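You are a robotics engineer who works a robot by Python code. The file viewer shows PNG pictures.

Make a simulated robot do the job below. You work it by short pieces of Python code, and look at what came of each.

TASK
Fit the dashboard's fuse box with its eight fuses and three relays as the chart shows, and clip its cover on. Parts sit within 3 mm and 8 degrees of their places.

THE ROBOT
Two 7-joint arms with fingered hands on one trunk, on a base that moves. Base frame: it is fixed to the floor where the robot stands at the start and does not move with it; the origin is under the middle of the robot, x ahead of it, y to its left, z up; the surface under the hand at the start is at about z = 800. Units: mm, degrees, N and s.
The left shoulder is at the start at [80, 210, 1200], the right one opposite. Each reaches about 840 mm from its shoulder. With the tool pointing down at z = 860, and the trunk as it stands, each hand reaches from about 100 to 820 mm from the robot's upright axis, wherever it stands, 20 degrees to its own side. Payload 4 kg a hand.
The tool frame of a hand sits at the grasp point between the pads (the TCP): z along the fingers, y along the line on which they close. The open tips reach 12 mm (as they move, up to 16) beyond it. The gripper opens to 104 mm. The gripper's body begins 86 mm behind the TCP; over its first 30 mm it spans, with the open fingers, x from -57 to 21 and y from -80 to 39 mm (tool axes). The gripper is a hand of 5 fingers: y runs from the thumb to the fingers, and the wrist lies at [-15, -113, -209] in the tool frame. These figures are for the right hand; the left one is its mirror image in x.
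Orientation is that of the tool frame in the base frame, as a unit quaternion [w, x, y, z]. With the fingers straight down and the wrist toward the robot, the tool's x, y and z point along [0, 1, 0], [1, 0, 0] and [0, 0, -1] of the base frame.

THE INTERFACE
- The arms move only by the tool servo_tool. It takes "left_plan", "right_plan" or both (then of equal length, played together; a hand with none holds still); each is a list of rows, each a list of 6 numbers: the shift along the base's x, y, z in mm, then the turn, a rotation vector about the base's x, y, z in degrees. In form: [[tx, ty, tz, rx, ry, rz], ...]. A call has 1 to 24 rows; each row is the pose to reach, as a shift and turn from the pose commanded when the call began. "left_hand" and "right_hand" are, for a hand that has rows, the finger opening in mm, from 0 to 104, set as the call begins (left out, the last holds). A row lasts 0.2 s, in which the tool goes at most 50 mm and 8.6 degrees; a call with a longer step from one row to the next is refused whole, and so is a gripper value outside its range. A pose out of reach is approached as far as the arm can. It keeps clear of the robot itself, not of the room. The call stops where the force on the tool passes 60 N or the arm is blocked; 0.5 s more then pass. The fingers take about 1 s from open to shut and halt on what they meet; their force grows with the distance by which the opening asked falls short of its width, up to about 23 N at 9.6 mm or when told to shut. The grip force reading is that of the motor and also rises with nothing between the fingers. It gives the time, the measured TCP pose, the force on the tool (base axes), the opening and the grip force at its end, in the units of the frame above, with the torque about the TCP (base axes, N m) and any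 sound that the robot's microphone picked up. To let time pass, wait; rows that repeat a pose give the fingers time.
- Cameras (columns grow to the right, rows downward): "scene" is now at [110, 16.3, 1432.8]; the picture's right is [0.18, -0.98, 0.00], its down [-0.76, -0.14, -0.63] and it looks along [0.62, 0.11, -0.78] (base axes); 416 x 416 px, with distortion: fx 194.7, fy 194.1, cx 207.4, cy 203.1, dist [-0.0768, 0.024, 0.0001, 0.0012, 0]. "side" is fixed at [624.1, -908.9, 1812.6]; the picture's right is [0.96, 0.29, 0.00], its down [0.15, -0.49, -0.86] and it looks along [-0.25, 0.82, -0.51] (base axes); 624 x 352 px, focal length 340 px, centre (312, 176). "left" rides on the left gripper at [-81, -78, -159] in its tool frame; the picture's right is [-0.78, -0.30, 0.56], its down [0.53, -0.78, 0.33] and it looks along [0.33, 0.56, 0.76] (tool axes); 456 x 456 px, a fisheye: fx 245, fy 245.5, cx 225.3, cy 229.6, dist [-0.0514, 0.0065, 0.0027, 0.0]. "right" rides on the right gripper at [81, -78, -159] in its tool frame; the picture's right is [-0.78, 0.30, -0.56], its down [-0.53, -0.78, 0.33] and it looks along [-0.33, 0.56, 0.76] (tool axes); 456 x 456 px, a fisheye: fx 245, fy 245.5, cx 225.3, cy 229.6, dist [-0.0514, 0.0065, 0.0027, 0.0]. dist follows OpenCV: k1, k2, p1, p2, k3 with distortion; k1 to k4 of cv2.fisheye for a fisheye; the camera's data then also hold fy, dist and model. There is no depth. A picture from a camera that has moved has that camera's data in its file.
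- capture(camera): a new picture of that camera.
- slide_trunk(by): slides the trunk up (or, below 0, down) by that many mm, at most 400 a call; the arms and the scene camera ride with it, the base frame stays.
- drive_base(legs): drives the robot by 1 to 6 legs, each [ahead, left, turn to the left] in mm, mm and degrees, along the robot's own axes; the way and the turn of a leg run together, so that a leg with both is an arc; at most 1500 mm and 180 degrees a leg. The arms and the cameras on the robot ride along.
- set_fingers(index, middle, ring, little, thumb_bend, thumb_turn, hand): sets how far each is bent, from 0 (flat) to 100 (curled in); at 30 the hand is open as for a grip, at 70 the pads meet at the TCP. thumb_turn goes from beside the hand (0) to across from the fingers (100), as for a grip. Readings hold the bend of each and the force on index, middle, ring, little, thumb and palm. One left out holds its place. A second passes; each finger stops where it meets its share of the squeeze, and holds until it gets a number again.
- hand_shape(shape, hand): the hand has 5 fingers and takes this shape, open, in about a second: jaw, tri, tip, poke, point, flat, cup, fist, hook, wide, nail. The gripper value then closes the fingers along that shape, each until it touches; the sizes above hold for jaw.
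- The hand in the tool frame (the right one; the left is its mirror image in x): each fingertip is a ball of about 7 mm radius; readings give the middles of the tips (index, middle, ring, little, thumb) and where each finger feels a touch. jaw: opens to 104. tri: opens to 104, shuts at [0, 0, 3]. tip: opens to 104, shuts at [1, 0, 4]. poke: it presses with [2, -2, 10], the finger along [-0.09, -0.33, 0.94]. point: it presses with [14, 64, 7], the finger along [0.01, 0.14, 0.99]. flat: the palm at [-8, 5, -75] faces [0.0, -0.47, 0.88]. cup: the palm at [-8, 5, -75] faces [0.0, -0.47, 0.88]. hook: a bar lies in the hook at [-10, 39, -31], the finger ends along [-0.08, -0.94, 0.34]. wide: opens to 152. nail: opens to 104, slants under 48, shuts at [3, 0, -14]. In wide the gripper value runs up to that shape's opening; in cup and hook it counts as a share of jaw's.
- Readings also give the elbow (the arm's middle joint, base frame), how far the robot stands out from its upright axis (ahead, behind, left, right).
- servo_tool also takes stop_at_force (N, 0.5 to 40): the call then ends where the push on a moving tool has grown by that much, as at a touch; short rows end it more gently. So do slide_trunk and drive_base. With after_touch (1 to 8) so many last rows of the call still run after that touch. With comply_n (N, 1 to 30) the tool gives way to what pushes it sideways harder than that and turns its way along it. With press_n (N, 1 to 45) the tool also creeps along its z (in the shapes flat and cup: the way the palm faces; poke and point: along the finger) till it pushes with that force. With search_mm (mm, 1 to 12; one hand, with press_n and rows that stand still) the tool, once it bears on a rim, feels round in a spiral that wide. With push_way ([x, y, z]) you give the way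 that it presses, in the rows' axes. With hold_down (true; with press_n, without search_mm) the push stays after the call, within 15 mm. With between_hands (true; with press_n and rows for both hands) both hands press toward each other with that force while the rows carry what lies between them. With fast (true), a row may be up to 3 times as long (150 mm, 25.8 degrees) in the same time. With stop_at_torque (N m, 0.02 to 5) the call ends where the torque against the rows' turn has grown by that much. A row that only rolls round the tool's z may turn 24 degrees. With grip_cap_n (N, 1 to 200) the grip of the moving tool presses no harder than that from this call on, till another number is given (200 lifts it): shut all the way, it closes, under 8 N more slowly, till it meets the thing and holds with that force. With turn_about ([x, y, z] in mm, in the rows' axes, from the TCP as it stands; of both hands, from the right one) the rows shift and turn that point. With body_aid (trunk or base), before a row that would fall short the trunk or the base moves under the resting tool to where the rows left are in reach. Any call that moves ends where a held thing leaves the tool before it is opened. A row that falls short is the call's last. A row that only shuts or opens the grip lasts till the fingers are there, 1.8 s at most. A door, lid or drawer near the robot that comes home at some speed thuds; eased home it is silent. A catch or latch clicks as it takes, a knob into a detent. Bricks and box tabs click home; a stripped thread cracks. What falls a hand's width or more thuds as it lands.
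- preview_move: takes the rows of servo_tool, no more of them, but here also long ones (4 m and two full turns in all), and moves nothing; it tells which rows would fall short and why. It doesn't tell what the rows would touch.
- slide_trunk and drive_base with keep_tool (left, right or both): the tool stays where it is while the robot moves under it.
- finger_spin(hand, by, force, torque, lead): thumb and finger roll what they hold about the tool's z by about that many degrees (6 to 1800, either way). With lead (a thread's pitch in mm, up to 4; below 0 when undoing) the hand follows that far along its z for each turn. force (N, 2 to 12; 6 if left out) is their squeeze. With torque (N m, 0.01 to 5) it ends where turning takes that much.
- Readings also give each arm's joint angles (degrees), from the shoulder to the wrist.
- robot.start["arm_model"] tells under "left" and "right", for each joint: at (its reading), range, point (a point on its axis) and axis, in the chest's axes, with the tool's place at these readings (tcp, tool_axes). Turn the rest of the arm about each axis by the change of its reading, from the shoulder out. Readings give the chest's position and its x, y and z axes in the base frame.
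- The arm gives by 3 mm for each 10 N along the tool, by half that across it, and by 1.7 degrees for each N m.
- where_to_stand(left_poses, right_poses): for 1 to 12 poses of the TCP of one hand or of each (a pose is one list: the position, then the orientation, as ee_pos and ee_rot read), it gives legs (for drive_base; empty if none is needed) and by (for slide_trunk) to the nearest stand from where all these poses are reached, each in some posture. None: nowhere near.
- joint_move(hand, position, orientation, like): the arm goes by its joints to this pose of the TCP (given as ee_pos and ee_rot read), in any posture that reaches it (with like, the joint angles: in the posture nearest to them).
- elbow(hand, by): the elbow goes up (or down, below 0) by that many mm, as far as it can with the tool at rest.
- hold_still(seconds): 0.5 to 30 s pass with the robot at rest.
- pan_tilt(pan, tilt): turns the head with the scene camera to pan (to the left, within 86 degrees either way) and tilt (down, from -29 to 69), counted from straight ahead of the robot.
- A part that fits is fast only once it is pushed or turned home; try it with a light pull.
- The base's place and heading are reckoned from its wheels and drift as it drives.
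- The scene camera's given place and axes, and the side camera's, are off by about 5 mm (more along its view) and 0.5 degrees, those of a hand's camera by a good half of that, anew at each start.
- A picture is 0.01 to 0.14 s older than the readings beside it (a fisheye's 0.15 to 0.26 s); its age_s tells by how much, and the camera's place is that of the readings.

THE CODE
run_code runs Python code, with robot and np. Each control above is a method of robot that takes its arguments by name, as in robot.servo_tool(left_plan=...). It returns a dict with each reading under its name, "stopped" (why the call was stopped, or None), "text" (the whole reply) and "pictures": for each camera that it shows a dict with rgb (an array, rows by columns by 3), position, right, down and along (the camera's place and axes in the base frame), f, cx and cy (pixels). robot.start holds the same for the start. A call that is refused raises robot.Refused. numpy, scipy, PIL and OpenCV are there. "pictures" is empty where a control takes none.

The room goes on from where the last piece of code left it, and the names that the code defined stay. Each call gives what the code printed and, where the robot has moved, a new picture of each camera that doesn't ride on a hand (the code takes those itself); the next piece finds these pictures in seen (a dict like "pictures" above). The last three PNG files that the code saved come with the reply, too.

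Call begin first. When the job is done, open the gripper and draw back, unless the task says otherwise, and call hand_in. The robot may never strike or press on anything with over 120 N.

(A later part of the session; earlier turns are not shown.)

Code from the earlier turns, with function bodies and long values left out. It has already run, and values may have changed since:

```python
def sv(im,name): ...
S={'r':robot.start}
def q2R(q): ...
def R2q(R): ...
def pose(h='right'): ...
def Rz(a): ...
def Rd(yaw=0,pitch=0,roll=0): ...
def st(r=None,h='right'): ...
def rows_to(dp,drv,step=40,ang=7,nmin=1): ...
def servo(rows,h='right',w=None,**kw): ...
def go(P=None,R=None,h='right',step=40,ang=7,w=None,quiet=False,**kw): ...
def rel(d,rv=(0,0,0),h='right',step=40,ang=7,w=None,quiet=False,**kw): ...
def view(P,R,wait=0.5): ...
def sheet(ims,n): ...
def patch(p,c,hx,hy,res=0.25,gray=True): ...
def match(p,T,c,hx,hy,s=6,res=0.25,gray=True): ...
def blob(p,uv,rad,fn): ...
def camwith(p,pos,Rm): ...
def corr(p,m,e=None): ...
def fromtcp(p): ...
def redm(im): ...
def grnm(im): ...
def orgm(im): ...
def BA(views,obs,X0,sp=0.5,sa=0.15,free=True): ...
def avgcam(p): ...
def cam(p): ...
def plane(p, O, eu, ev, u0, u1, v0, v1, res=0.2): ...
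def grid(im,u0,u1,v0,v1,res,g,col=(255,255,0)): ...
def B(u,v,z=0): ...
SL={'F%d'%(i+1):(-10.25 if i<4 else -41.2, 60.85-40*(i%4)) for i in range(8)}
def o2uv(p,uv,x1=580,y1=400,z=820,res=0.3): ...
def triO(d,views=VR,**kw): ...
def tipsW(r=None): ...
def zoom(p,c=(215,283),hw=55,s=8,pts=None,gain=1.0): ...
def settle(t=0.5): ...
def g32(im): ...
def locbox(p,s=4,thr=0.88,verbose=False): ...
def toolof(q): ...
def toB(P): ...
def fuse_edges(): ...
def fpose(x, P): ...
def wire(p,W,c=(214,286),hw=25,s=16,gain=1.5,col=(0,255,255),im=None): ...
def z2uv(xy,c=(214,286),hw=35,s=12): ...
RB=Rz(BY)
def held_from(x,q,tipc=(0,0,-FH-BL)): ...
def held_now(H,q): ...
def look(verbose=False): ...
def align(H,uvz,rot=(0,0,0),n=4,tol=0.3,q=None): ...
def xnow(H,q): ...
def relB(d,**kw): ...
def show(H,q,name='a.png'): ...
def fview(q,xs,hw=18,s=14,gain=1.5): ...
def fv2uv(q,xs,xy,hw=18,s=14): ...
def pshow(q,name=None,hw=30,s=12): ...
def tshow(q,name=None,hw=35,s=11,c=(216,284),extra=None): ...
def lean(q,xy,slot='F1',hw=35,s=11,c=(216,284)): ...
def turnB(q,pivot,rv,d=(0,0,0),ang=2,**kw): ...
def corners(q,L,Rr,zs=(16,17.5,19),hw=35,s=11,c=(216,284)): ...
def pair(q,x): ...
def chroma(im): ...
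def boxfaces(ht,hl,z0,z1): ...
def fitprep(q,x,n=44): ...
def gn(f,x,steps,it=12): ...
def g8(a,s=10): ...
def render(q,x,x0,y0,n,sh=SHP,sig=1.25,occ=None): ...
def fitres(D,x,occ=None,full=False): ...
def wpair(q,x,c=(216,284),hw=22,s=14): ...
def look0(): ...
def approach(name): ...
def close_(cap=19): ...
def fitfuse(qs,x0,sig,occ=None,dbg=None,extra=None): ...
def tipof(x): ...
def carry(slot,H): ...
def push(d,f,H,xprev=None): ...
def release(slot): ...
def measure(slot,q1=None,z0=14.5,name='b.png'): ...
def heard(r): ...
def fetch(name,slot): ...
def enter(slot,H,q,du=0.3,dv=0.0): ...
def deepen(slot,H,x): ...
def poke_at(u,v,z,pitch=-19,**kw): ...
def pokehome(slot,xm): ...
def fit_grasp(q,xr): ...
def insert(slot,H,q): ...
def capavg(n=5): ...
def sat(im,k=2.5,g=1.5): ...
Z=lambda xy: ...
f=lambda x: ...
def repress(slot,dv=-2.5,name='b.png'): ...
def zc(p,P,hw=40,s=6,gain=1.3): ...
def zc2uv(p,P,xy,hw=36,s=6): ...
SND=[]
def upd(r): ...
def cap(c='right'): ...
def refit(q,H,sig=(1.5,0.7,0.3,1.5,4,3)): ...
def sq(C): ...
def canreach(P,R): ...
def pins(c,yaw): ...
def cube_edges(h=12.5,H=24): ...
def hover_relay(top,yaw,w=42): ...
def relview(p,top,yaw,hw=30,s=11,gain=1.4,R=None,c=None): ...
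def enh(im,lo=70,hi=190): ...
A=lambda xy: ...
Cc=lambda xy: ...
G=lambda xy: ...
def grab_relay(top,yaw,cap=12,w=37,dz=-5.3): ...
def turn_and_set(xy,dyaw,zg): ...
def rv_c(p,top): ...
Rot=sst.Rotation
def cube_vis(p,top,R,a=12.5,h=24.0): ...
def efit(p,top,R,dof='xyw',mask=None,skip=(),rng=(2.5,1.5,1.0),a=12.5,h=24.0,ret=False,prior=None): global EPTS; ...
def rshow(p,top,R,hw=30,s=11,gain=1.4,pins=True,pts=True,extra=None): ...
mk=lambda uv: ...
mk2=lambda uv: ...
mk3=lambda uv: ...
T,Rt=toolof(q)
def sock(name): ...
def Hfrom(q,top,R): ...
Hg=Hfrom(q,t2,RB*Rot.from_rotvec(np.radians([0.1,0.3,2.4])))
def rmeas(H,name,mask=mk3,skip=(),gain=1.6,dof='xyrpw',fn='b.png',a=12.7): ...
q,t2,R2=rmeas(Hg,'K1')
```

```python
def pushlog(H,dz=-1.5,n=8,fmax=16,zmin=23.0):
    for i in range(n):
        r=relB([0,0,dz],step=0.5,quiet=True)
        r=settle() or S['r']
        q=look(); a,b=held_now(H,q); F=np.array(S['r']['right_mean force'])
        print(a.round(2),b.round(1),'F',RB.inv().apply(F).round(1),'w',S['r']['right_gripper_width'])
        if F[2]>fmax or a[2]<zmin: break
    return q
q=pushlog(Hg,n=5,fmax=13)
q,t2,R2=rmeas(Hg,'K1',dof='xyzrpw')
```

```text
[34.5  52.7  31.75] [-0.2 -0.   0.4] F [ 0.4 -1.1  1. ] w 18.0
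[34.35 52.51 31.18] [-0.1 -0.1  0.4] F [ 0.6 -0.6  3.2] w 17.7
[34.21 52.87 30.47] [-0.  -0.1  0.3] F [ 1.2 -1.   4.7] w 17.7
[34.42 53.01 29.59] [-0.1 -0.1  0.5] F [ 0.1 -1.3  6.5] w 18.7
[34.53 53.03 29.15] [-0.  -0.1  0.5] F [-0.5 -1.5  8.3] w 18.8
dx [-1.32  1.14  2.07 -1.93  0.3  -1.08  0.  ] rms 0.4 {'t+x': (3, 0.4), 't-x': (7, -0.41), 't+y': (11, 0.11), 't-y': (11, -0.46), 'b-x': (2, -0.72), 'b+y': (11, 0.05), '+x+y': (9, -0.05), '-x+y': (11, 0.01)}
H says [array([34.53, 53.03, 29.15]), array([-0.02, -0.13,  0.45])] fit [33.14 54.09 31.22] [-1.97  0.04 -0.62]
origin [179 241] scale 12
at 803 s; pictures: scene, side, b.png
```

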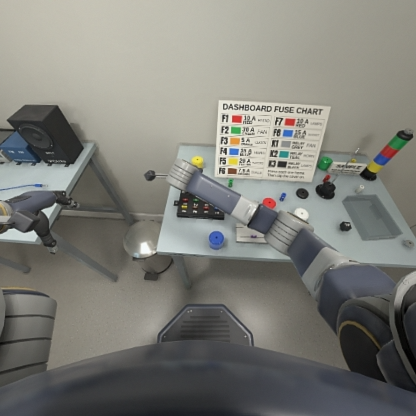

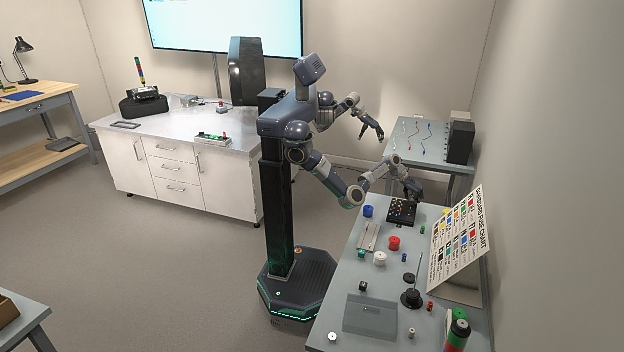

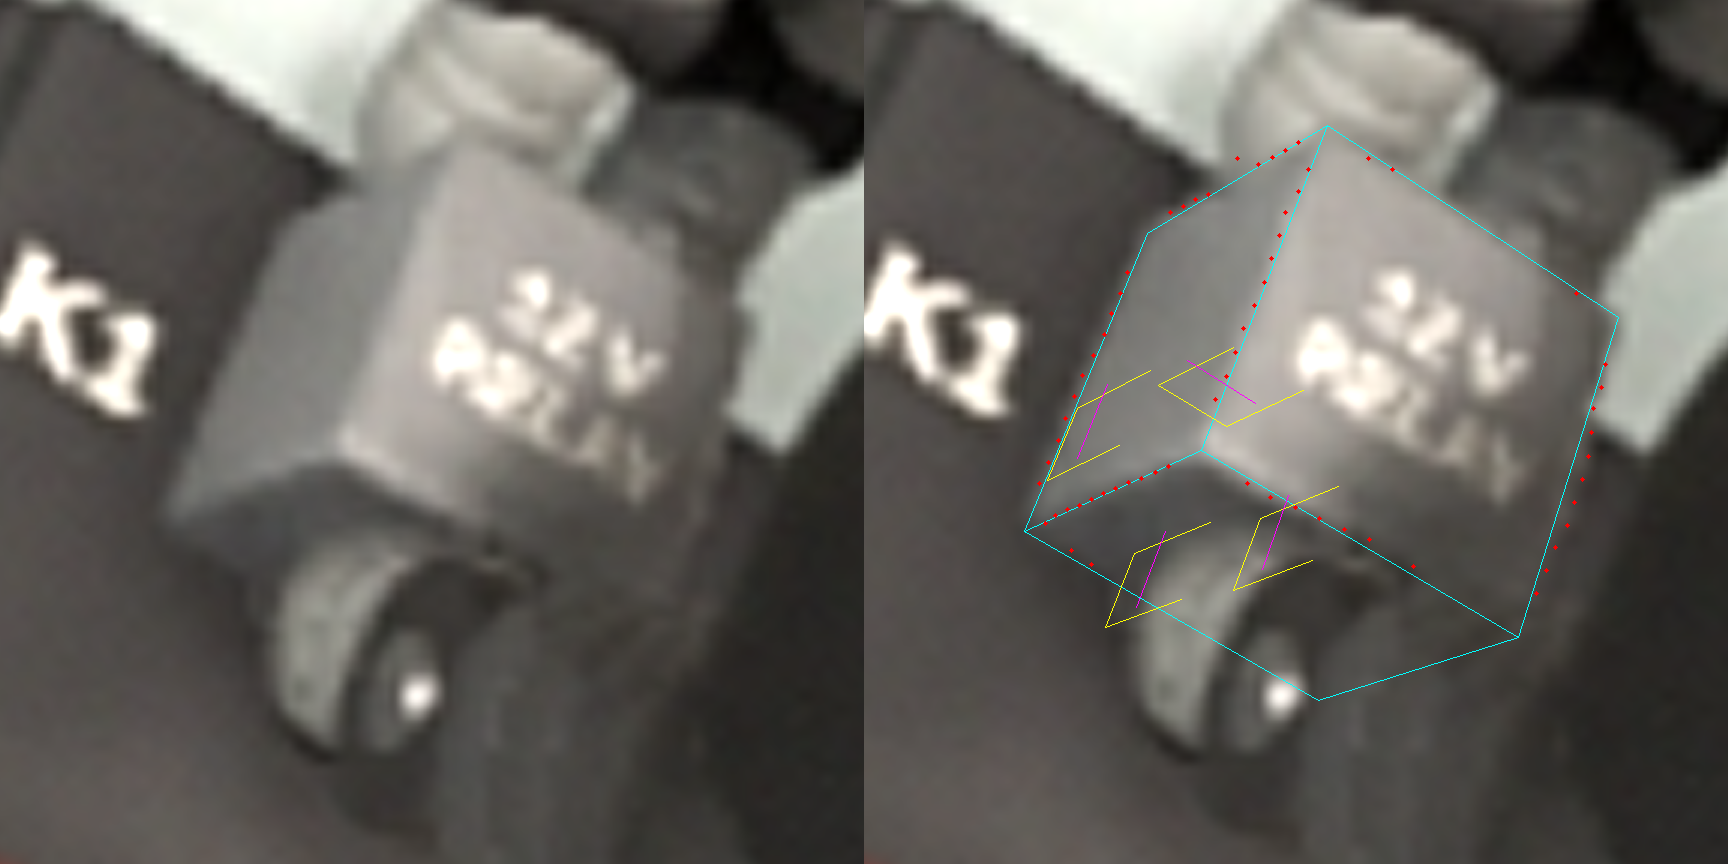

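```python
q=pushlog(Hg,n=8,fmax=22,zmin=23.3)
q,t2,R2=rmeas(Hg,'K1',dof='xyrpw')
print(SND[-3:])
```

```text
[34.48 53.05 28.33] [-0.  -0.2  0.4] F [-0.  -1.3  9. ] w 18.8
[34.61 53.09 28.09] [-0.  -0.1  0.5] F [-0.8 -1.6 10.4] w 18.8
[34.37 53.44 27.53] [-0.  -0.3  0.4] F [-0.3 -1.3 11.7] w 18.9
[35.   53.56 26.68] [ 0.1 -0.2  0.4] F [-1.1 -1.9 13.8] w 19.0
[34.73 53.71 25.94] [ 0.1 -0.4  0.4] F [-0.4 -2.4 16.4] w 19.6
[34.82 53.94 25.84] [ 0.1 -0.4  0.5] F [-1.7 -1.1 16.6] w 19.1
[35.15 54.46 25.45] [ 0.1 -0.3  0.4] F [-1.8 -2.  17.7] w 19.6
[34.91 54.28 25.07] [ 0.4 -0.4  0.5] F [-1.  -1.1 19.1] w 19.5
dx [ 0.16 -1.07  0.   -3.    0.25  0.84  0.  ] rms 0.51 {'t+x': (2, 0.36), 't-x': (10, -0.32), 't+y': (11, 0.17), 't-y': (11, -0.95), 'b-x': (1, 0.04), 'b+y': (11, 0.17), '+x+y': (11, 0.11), '-x+y': (11, -0.02), '-x-y': (1, -1.23)}
H says [array([34.91, 54.28, 25.06]), array([ 0.39, -0.41,  0.48])] fit [35.14 53.23 25.06] [-2.62 -0.34  1.33]
origin [181 242] scale 12
[(694.3, 'heard: snap')]
at 817 s; pictures: scene, side, b.png
```

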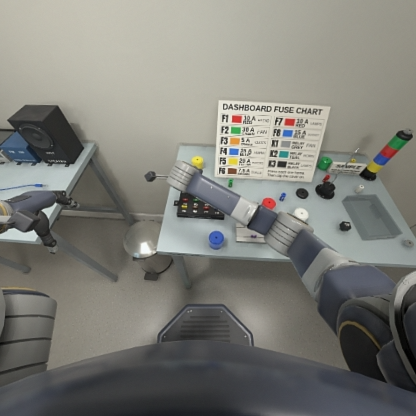

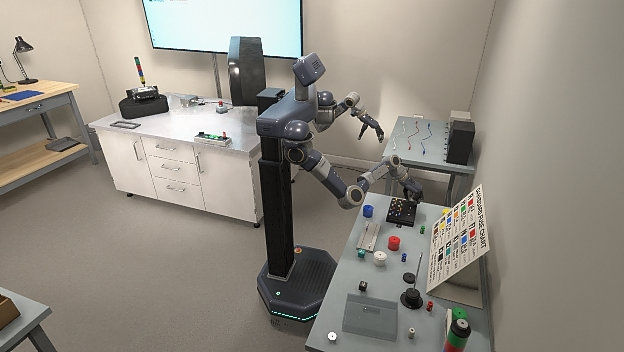

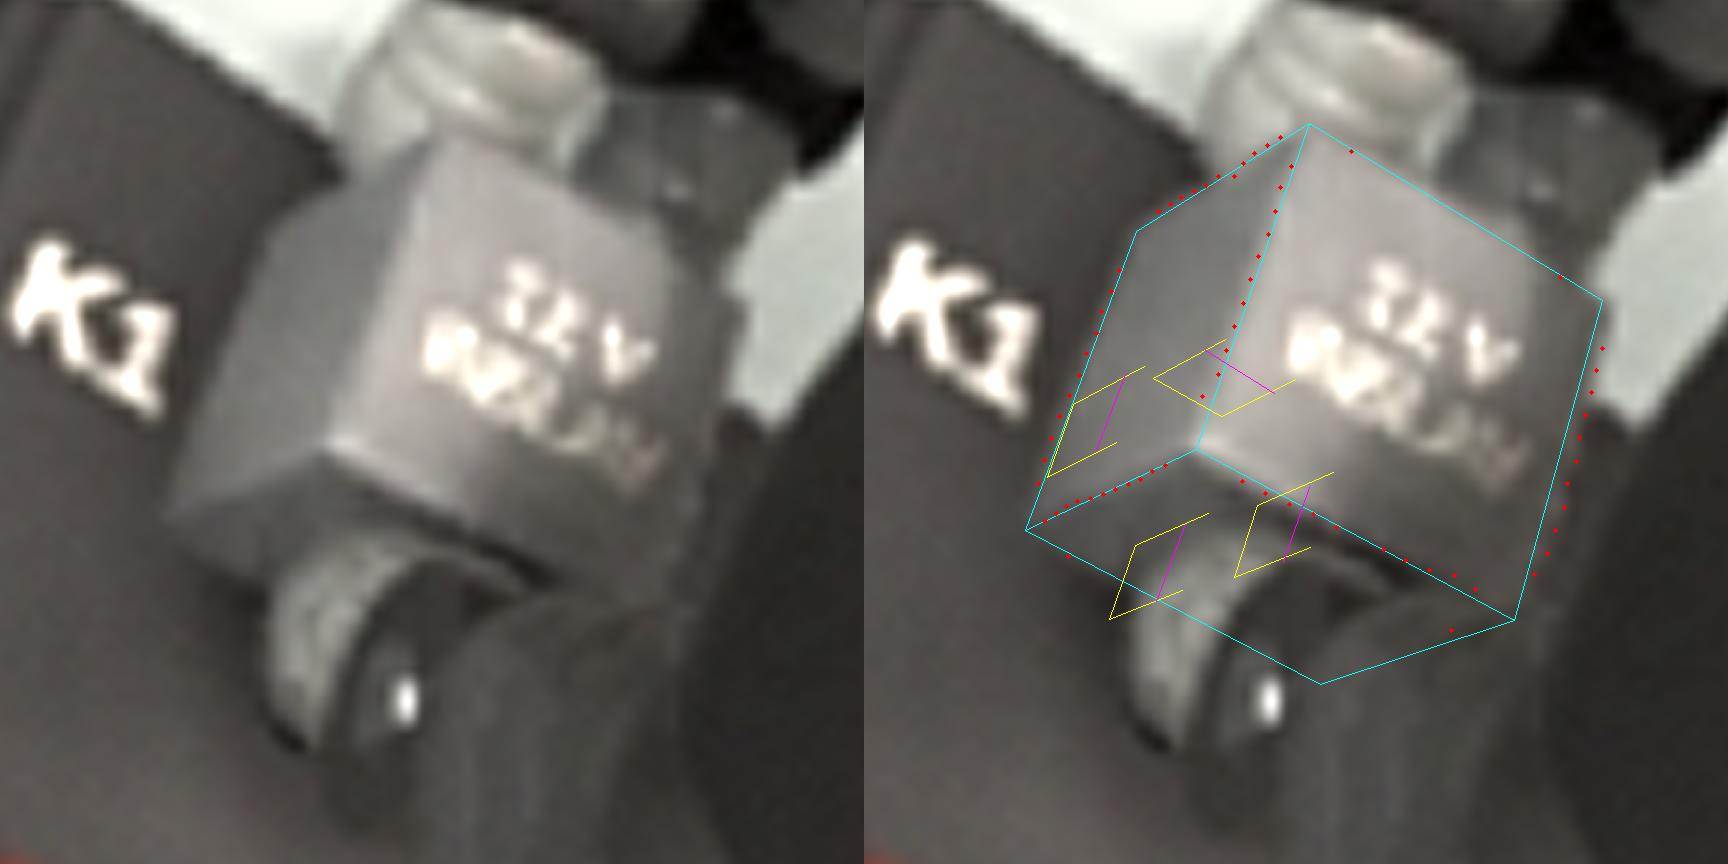

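```python
def pushlog(H,dz=-1.5,n=8,fmax=16,zmin=23.0):
    n0=len(SND)
    for i in range(n):
        r=relB([0,0,dz],step=0.5,quiet=True)
        settle()
        q=look(); a,b=held_now(H,q); F=np.array(S['r']['right_mean force'])
        print(a.round(2),b.round(1),'F',RB.inv().apply(F).round(1),'w',S['r']['right_gripper_width'])
        if F[2]>fmax or a[2]<zmin or len(SND)>n0: break
    return q
q=pushlog(Hg,n=6,fmax=26,zmin=20)
q,t2,R2=rmeas(Hg,'K1',dof='xyrpw')
print(SND[-3:],S['r']['right_fingertips'],S['r']['right_finger forces'])
```

```text
>>> 818.3 heard: snap
[35.11 54.31 21.53] [ 0.4 -0.3  0.4] F [-0.4 -2.2 17.2] w 19.5
dx [ 0.14 -1.27  0.   -2.97  0.92  1.55  0.  ] rms 0.53 {'t+x': (2, 0.18), 't-x': (9, 0.07), 't+y': (11, 0.14), 't-y': (10, -0.92), 'b-x': (1, -0.27), 'b+y': (10, 0.16), '+x+y': (11, 0.13), '-x+y': (10, -0.02), '-x-y': (2, -1.21)}
H says [array([35.11, 54.31, 21.52]), array([ 0.36, -0.32,  0.42])] fit [35.34 53.06 21.52] [-2.66  0.42  1.97]
origin [181 242] scale 12
[(694.3, 'heard: snap'), (818.3, 'heard: snap')] [[8.2, 13.7, 3.8], [-9.7, 14.5, 3.1], [-24.7, -5.6, -65.6], [-37.4, -5.7, -71.4], [-0.6, -20.1, 2.9]] [9.4, 12.2, 0.0, 0.0, 21.7, 0.1]
at 820 s; pictures: scene, side, b.png
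```

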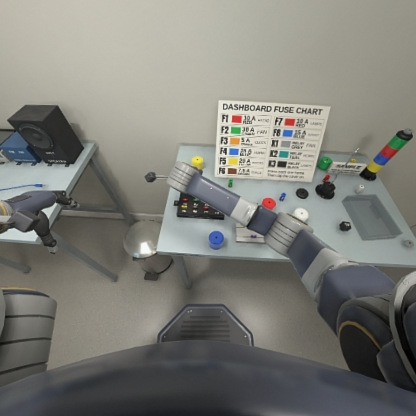

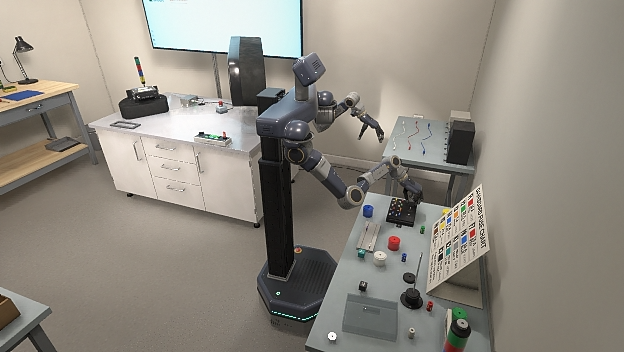

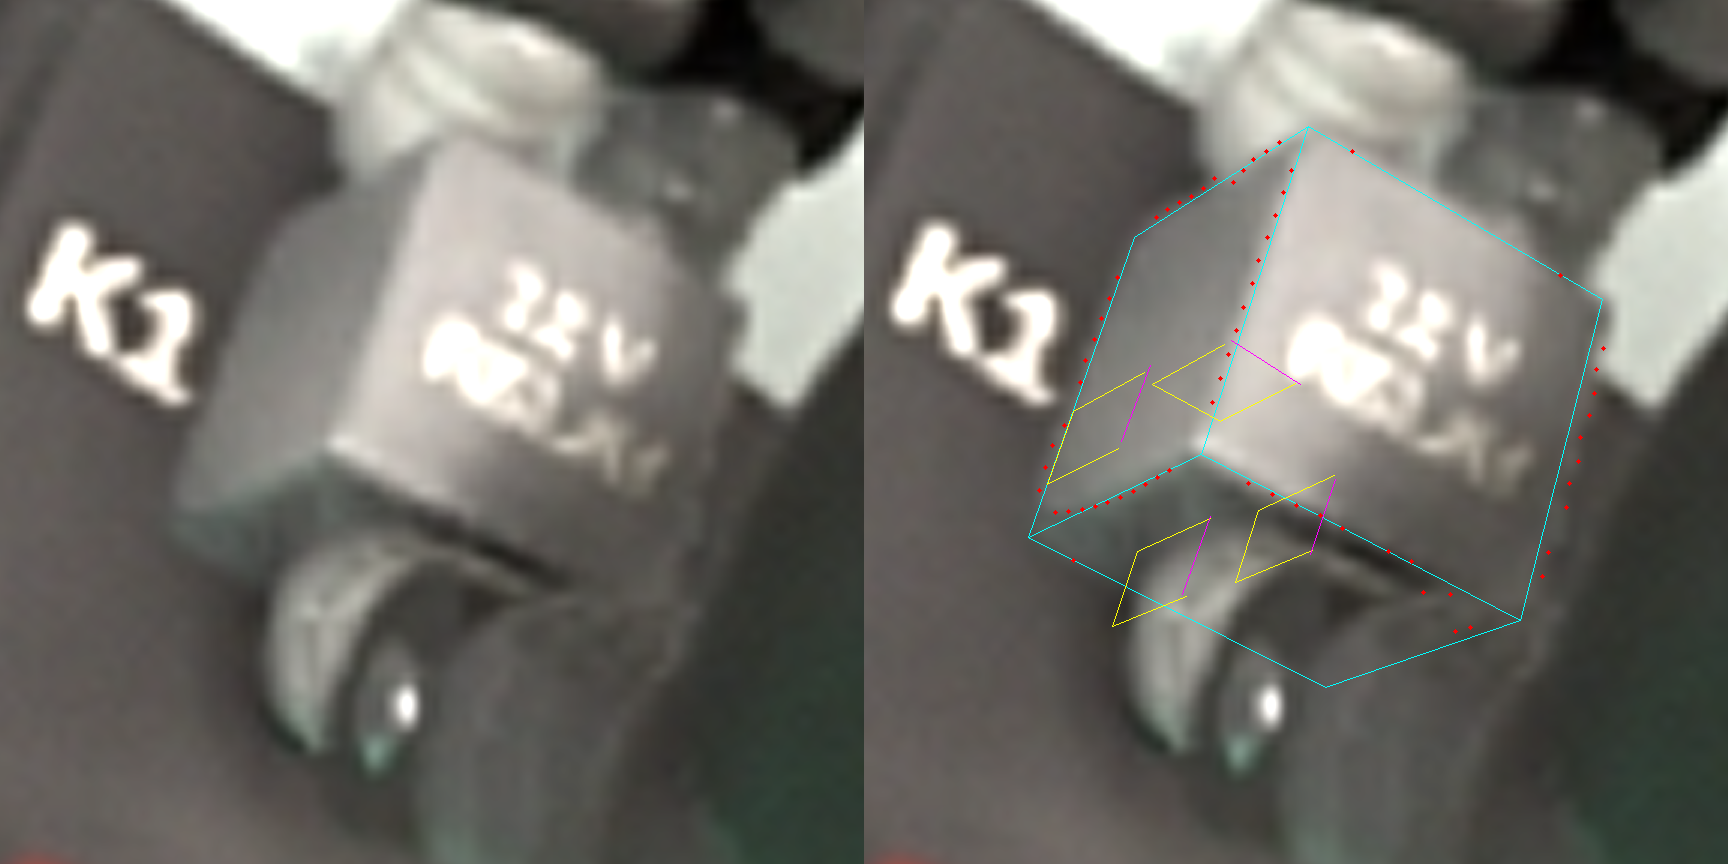

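```python
q=pushlog(Hg,n=2,fmax=26,zmin=18)
def unload(f=2.5,n=8):
    for i in range(n):
        F=S['r']['right_mean force'][2]
        if F<f: break
        relB([0,0,min(4,max(0.8,(F-1.5)*0.3))],step=1,quiet=True); settle()
        print('F',np.round(S['r']['right_mean force'],1))
unload()
servo([[0]*6]*4,w=36); st()
relB([0,0,30],step=5)
q=look(True)
t2,R2=efit(q,B(*SL['K1'],24),RB,dof='xyw',mask=mk,a=12.7)
print(toB(t2),(RB.inv()*R2).as_rotvec(degrees=True))
sv(rshow(q,t2,R2,hw=36,s=12,gain=1.6,extra=sock('K1')),'b.png')
qK1=q
```

```text
[35.22 54.29 21.3 ] [ 0.4 -0.4  0.4] F [-0.7 -2.9 19.8] w 19.5
[35.26 54.22 21.06] [ 0.4 -0.4  0.4] F [-1.2 -3.6 20.7] w 19.5
F [-1.  -2.4 15.1]
F [-1.  -1.1  9.8]
F [1.  0.9 5.3]
F [1.4 0.3 3.6]
F [0.9 0.4 2.3]
t 831.3 pos [701.4 543.9 847.7] ypr [-2.6 -2.9 -0.7] F [0.1, 0.0, 0.2] w 36.5 ff 0.1 stop None ["right joints allow a turn about the tool's z of: [70.0, -120.0]"]
t 833.0 pos [700.2 544.6 877.6] ypr [-2.6 -2.9 -0.7] F [0.3, -0.5, 0.0] w 36.5 ff 0.0 stop None ["right joints allow a turn about the tool's z of: [70.0, -130.0]"]
labels 9 e [ 0.21 -0.16 -0.38  0.03 -0.04 -0.02] rms 0.03
dx [-0.48  0.64  0.    0.    0.   -0.1   0.  ] rms 0.59 {'t+x': (11, -0.35), 't-x': (6, 0.03), 't+y': (11, 0.5), 't-y': (10, -0.29), 'b+y': (7, -0.29), '+x+y': (11, 0.1), '-x+y': (8, -0.03)}
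[33.57899454 53.60505858 24.        ] [ 0.          0.         -0.10430423]
origin [163 247] scale 12
at 833 s; pictures: scene, side, b.png
```

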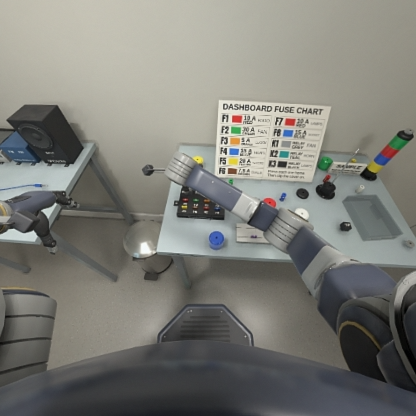

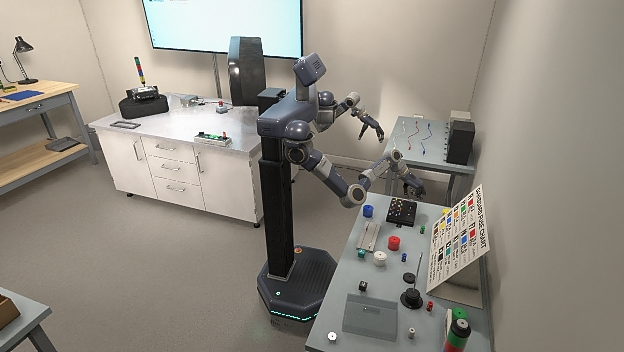

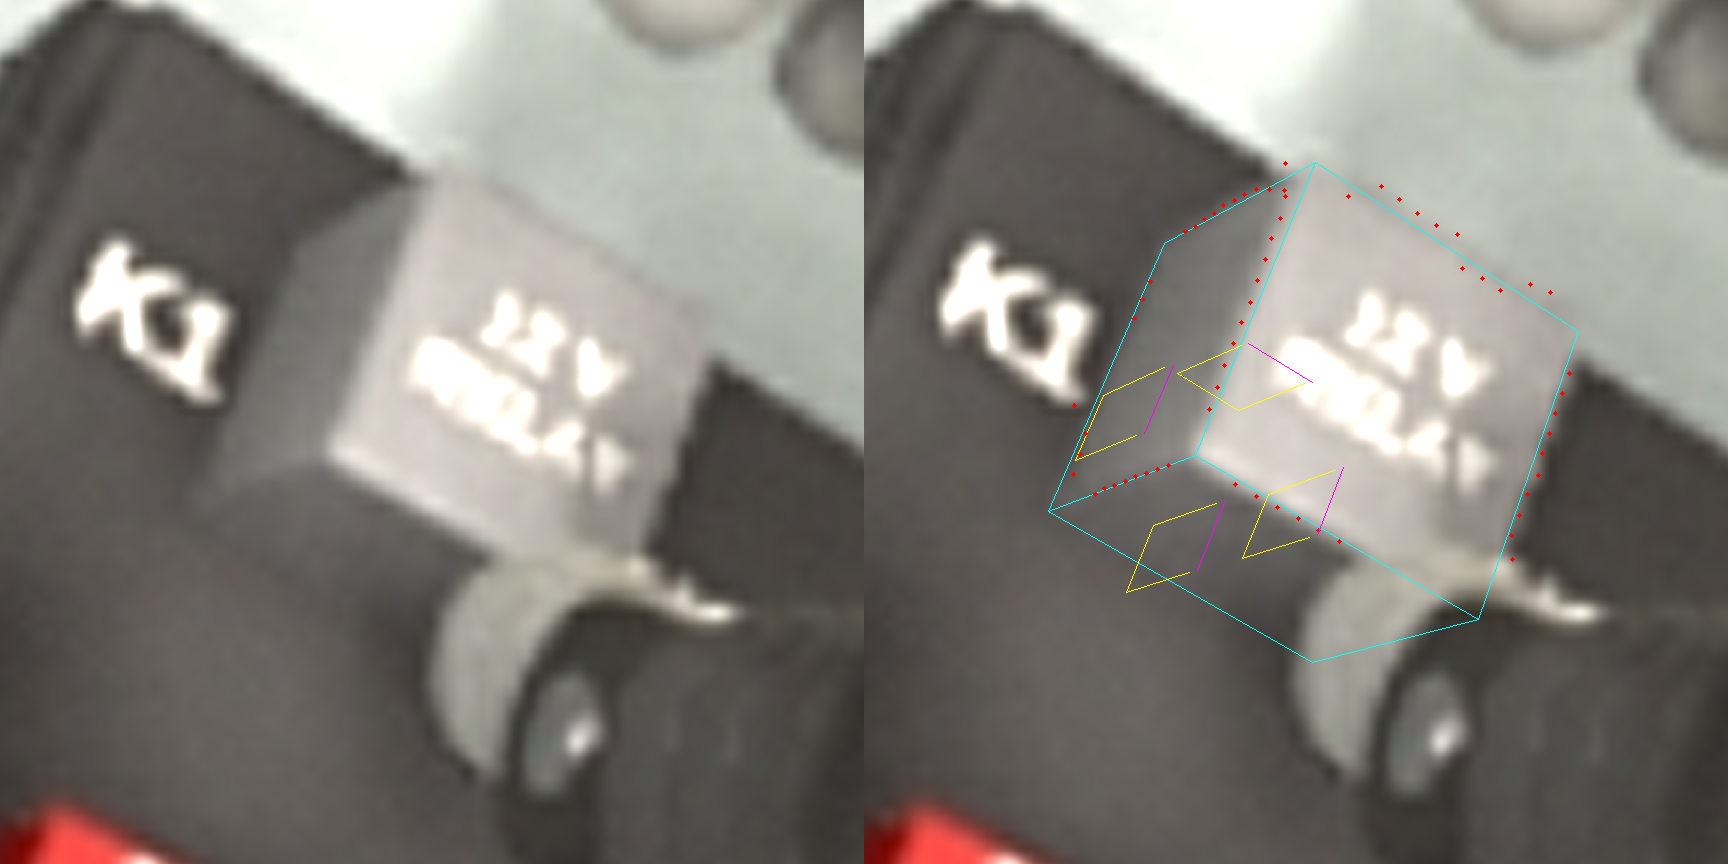

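```python
rel([0,0,50],step=20,quiet=True)
go([560,280,930],Rd(40,-3),step=35,quiet=True,w=42)
print(canreach([520,142,880],Rd(84.2,-3)))
hover_relay((520,142.1,835.5),84.2)
p=look0()
t1,R1=efit(p,np.array([520,142.1,835.5]),Rz(84.2),mask=mk,a=12.7,rng=(3.5,2,1))
print(t1,R1.as_euler('zyx',degrees=True))
sv(rshow(p,t1,R1),'a.png')
sv(zoom(p,(228,228),228,2),'b.png')
print(S['r']['right_elbow'],S['r']['right_joint angles'])
```

```text
every row is in reach
t 840.9 pos [520.2 141.9 858. ] ypr [84.2 -3.1 -0.2] F [0.2, 0.3, 0.7] w 41.4 ff 0.0 stop None ["right joints allow a turn about the tool's z of: [130.0, -110.0]"]
dx [ 0.19  0.35  0.    0.    0.   -1.08  0.  ] rms 0.23 {'t+x': (11, 0.13), 't-x': (7, -0.12), 't+y': (10, 0.07), 't-y': (11, -0.03), 'b-x': (6, -0.07), 'b+y': (11, 0.05), '+x+y': (11, 0.12), '-x+y': (11, -0.11)}
[520.19363575 142.44981401 835.5       ] [83.12449246  0.         -0.        ]
origin [168 252] scale 11
[229.0, 43.7, 1000.4] [81.9, 50.0, -72.1, 83.5, 88.1, -98.4, -86.0]
at 842 s; pictures: scene, side, a.png, b.png
```

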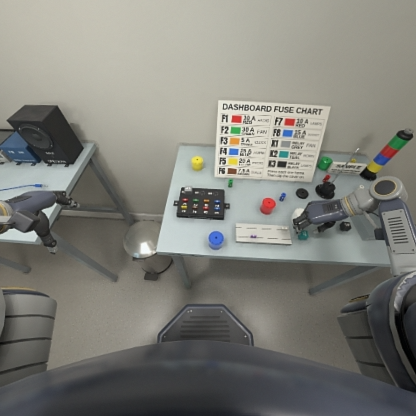

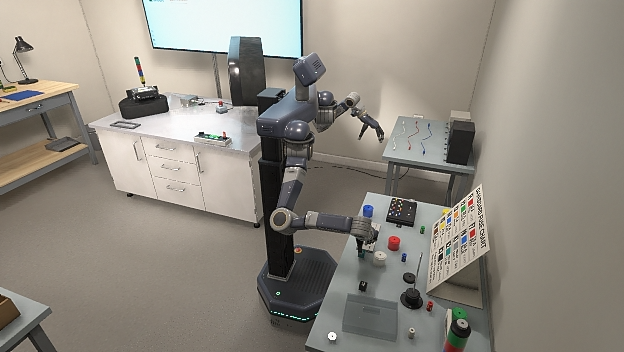

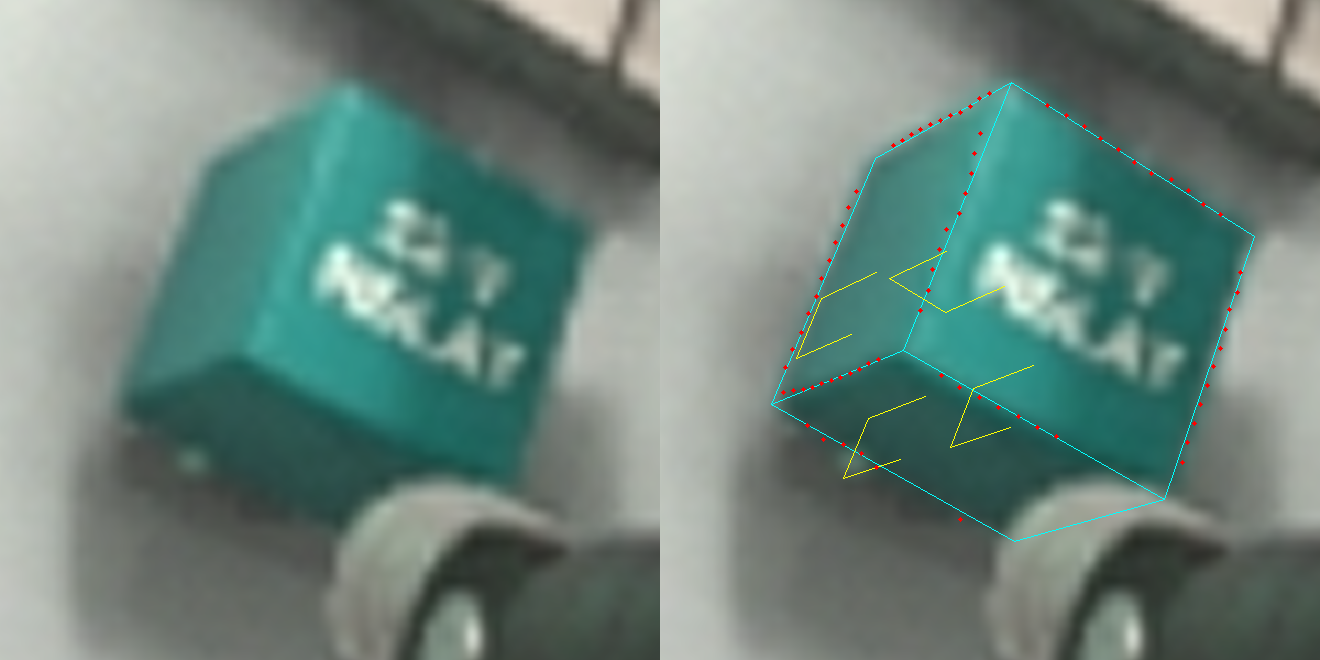

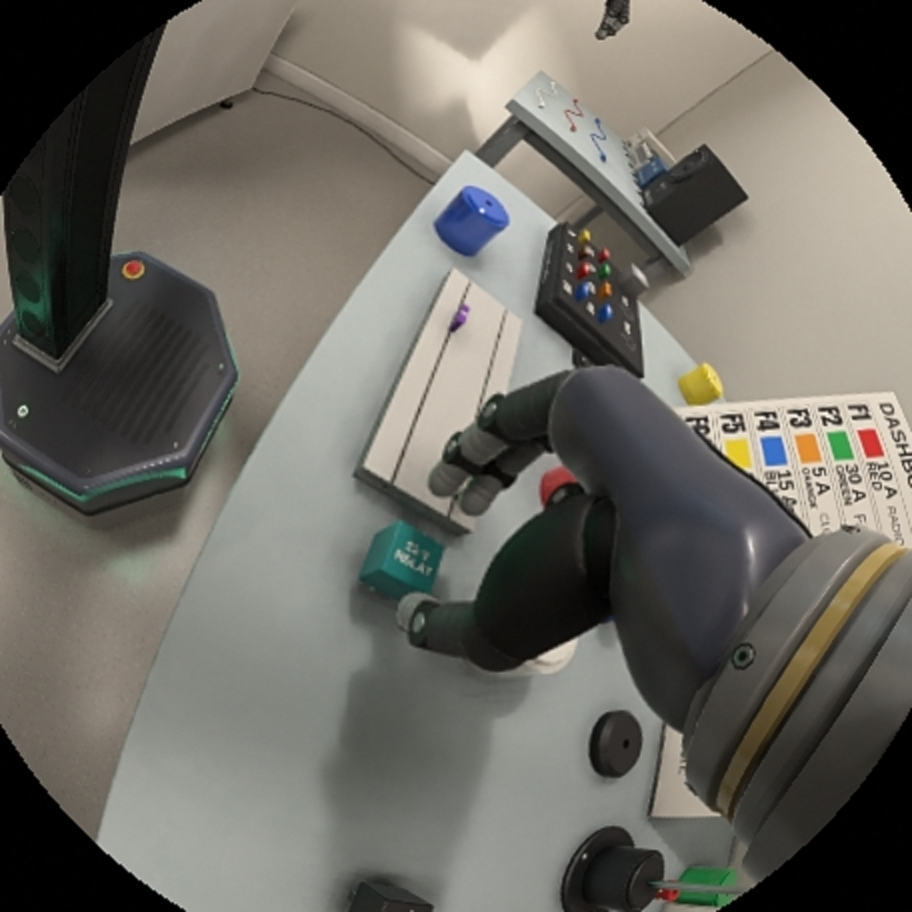

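```python
rel([0,0,0],rv=(0,0,-0.8),quiet=True)
grab_relay((520.2,142.4,835.5),83.3)
st()
r=servo([[0]*6]*4,w=0,grip_cap_n=12); st()
r=servo([[0]*6]*3,w=0,grip_cap_n=20); st()
print(S['r']['right_fingertips'],S['r']['right_finger forces'])
pa=look0()
t1,R1=efit(pa,np.array([520.2,142.4,835.5]),Rz(83.2),mask=mk3,a=12.7)
print(t1,R1.as_euler('zyx',degrees=True))
sv(rshow(pa,t1,R1,hw=40,s=9),'a.png')
Ht=Hfrom(pa,t1,R1); print(Ht[0])
rel([0,0,45],step=6)
pb=look0()
T,Rt=toolof(pb)
t2,R2=efit(pb,T+Rt.apply(Ht[0]),Rt*Ht[1],dof='xyzrpw',mask=mk3,a=12.7,prior=[0.3,0.3,0.3,0.1,0.1,0.1,0])
print(t2,R2.as_euler('zyx',degrees=True))
sv(rshow(pb,t2,R2,hw=40,s=9),'b.png')
```

```text
err [-0.8 -0.5 -0. ] [0.27, -0.32, 0.34]
t 846.5 pos [520.9 142.7 831.8] ypr [83.6 -3.  -0.3] F [1.1, 0.4, -0.1] w 37.9 ff 0.0 stop None 
t 848.6 pos [521.3 142.7 829. ] ypr [83.6 -3.  -0.2] F [-0.2, 0.1, 0.9] w 20.9 ff 11.9 stop None ["right joints allow a turn about the tool's z of: [140.0, -110.0]"]
t 849.4 pos [521.4 142.8 829.1] ypr [83.6 -3.  -0.3] F [0.2, 0.2, 0.4] w 18.6 ff 20.1 stop None ["right joints allow a turn about the tool's z of: [140.0, -110.0]"]
[[8.2, 15.0, 4.1], [-8.4, 16.6, 2.8], [-24.7, -5.7, -64.7], [-37.5, -5.2, -69.5], [-1.0, -18.6, 3.2]] [10.3, 8.5, 0.1, 0.1, 18.7, 0.0]
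dx [-0.54 -1.27  0.    0.    0.    3.68  0.  ] rms 0.43 {'t+x': (3, 0.32), 't-x': (10, -0.34), 't+y': (9, 0.24), 't-y': (11, 0.17), 'b-x': (3, 0.23), 'b+y': (11, -0.19), '+x+y': (10, 0.21), '-x+y': (11, -0.08)}
[519.65797707 141.12780281 835.5       ] [86.88063442  0.         -0.        ]
origin [173 237] scale 9
[ 1.2639118  -0.87198268 -6.49704431]
t 851.7 pos [520.7 142.9 876.1] ypr [83.6 -3.  -0.3] F [-0.4, -0.6, -0.2] w 18.6 ff 19.9 stop None ["right joints allow a turn about the tool's z of: [160.0, -120.0]"]
dx [ 1.7   0.99 -2.99  2.67  1.19 -3.67  0.  ] rms 0.41 {'t+x': (3, -0.41), 't-x': (3, 0.41), 't+y': (9, -0.44), 't-y': (11, 0.16), 'b-x': (3, 0.15), 'b+y': (11, -0.09), '+x+y': (8, -0.17)}
[521.3435402  142.38107791 879.33388571] [83.23256017  1.04377663  2.75341893]
origin [173 236] scale 9
at 852 s; pictures: scene, side, a.png, b.png
```

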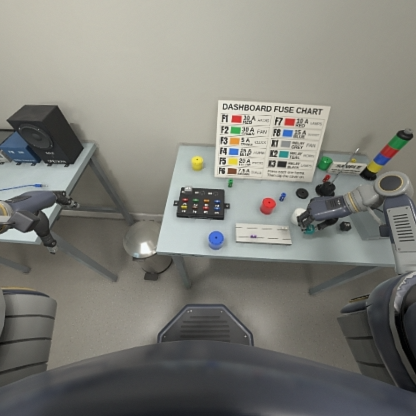

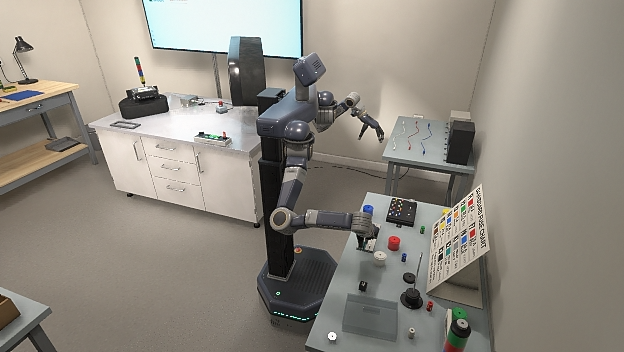

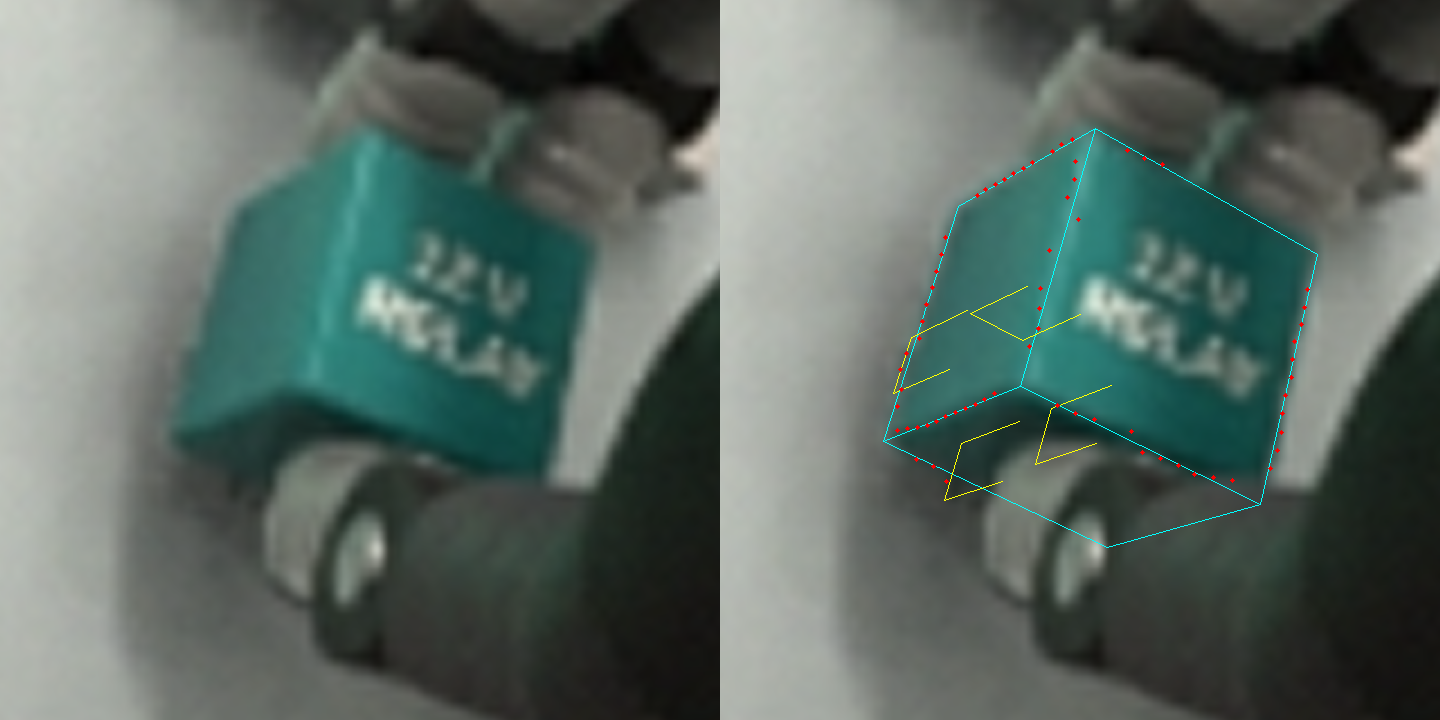

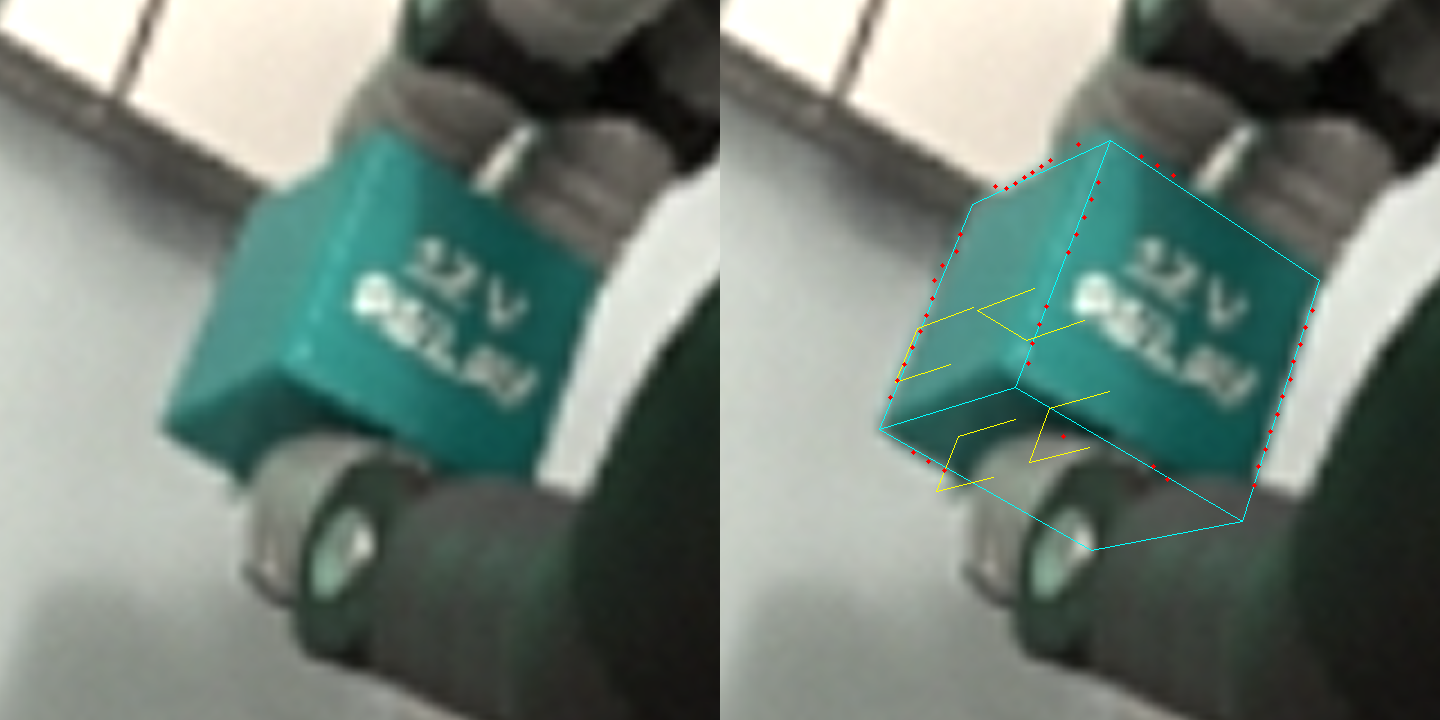

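```python
t2,R2=efit(pb,T+Rt.apply(Ht[0]),Rz(81),dof='xyw',mask=mk3,a=12.7,rng=(3,2,1))
print(t2,R2.as_euler('zyx',degrees=True))
Ht=Hfrom(pb,t2,R2); print(Ht[0])
rel([0,0,50],step=15,quiet=True)
Rw=RB*Ht[1].inv()
Pk=B(*SL['K2'],35+50)-Rw.apply(Ht[0]); print(Pk)
go([580,290,930],Rd(40,-3),step=30,quiet=True)
go(Pk+[0,0,10],Rw,step=30)
print(S['r']['right_elbow'],S['r']['right_joint angles'])
q=align(Ht,(*SL['K2'],62),n=1)
q=align(Ht,(*SL['K2'],42),n=2)
q,t2,R2=rmeas(Ht,'K2',dof='xyw')
print(S['r']['right_fingertips'],S['r']['right_finger forces'])
```

```text
dx [-0.16  0.26  0.    0.    0.   -1.78  0.  ] rms 0.54 {'t+x': (2, 0.76), 't-x': (7, -0.1), 't+y': (10, -0.86), 't-y': (11, 0.42), 'b-x': (4, 0.03), 'b+y': (11, -0.3), '+x+y': (7, -0.04), '-x+y': (11, -0.1)}
[519.47729325 141.6504386  882.32077472] [79.21910919  0.         -0.        ]
[ 1.45439799 -0.63440746 -6.48521356]
[699.08130163 490.26936759 910.12766842]
t 858.3 pos [698.1 492.2 919.2] ypr [ 0.3 -3.  -0.4] F [0.3, -0.1, -0.1] w 18.1 ff 19.8 stop None ["right joints allow a turn about the tool's z of: [100.0, -140.0]"]
[452.6, 215.0, 1023.7] [8.5, 56.5, -65.0, 83.8, 17.2, -86.2, 57.6]
 tip [33.25  2.31 93.92] rot [-0.2 -0.2 -0.3] n 11 F [0.11, -0.06, -0.27]
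 tip [33.93  0.58 60.88] rot [-0.2 -0.1 -0.3] n 10 F [0.23, 0.16, -0.16]
 tip [33.86  0.63 60.97] rot [-0.1 -0.1 -0.3] n 10 F [0.05, 0.46, -0.09]
 tip [34.79  0.73 42.03] rot [-0.2 -0.1 -0.3] n 10 F [-0.03, 0.21, 0.05]
 tip [34.77  1.55 42.42] rot [-0.1 -0.1 -0.3] n 10 F [-0.04, -0.26, 0.27]
dx [-0.73  0.01  0.    0.    0.    8.11  0.  ] rms 0.36 {'t+x': (1, -1.11), 't-x': (6, 0.01), 't+y': (11, 0.01), 't-y': (11, 0.1), 'b-x': (3, -0.67), 'b+y': (9, 0.01), '+x+y': (11, 0.1), '-x+y': (11, 0.02), '-x-y': (1, -1.23)}
H says [array([34.71,  1.59, 42.4 ]), array([-0.14, -0.1 , -0.33])] fit [33.99  1.55 42.4 ] [-0.13 -0.11  7.79]
origin [177 241] scale 12
[[9.3, 15.8, 3.4], [-7.7, 15.5, 4.4], [-24.8, -4.0, -64.8], [-37.5, -5.2, -69.5], [0.4, -19.8, 2.5]] [11.9, 6.9, 0.0, 0.0, 18.6, 0.1]
at 864 s; pictures: scene, side, b.png
```

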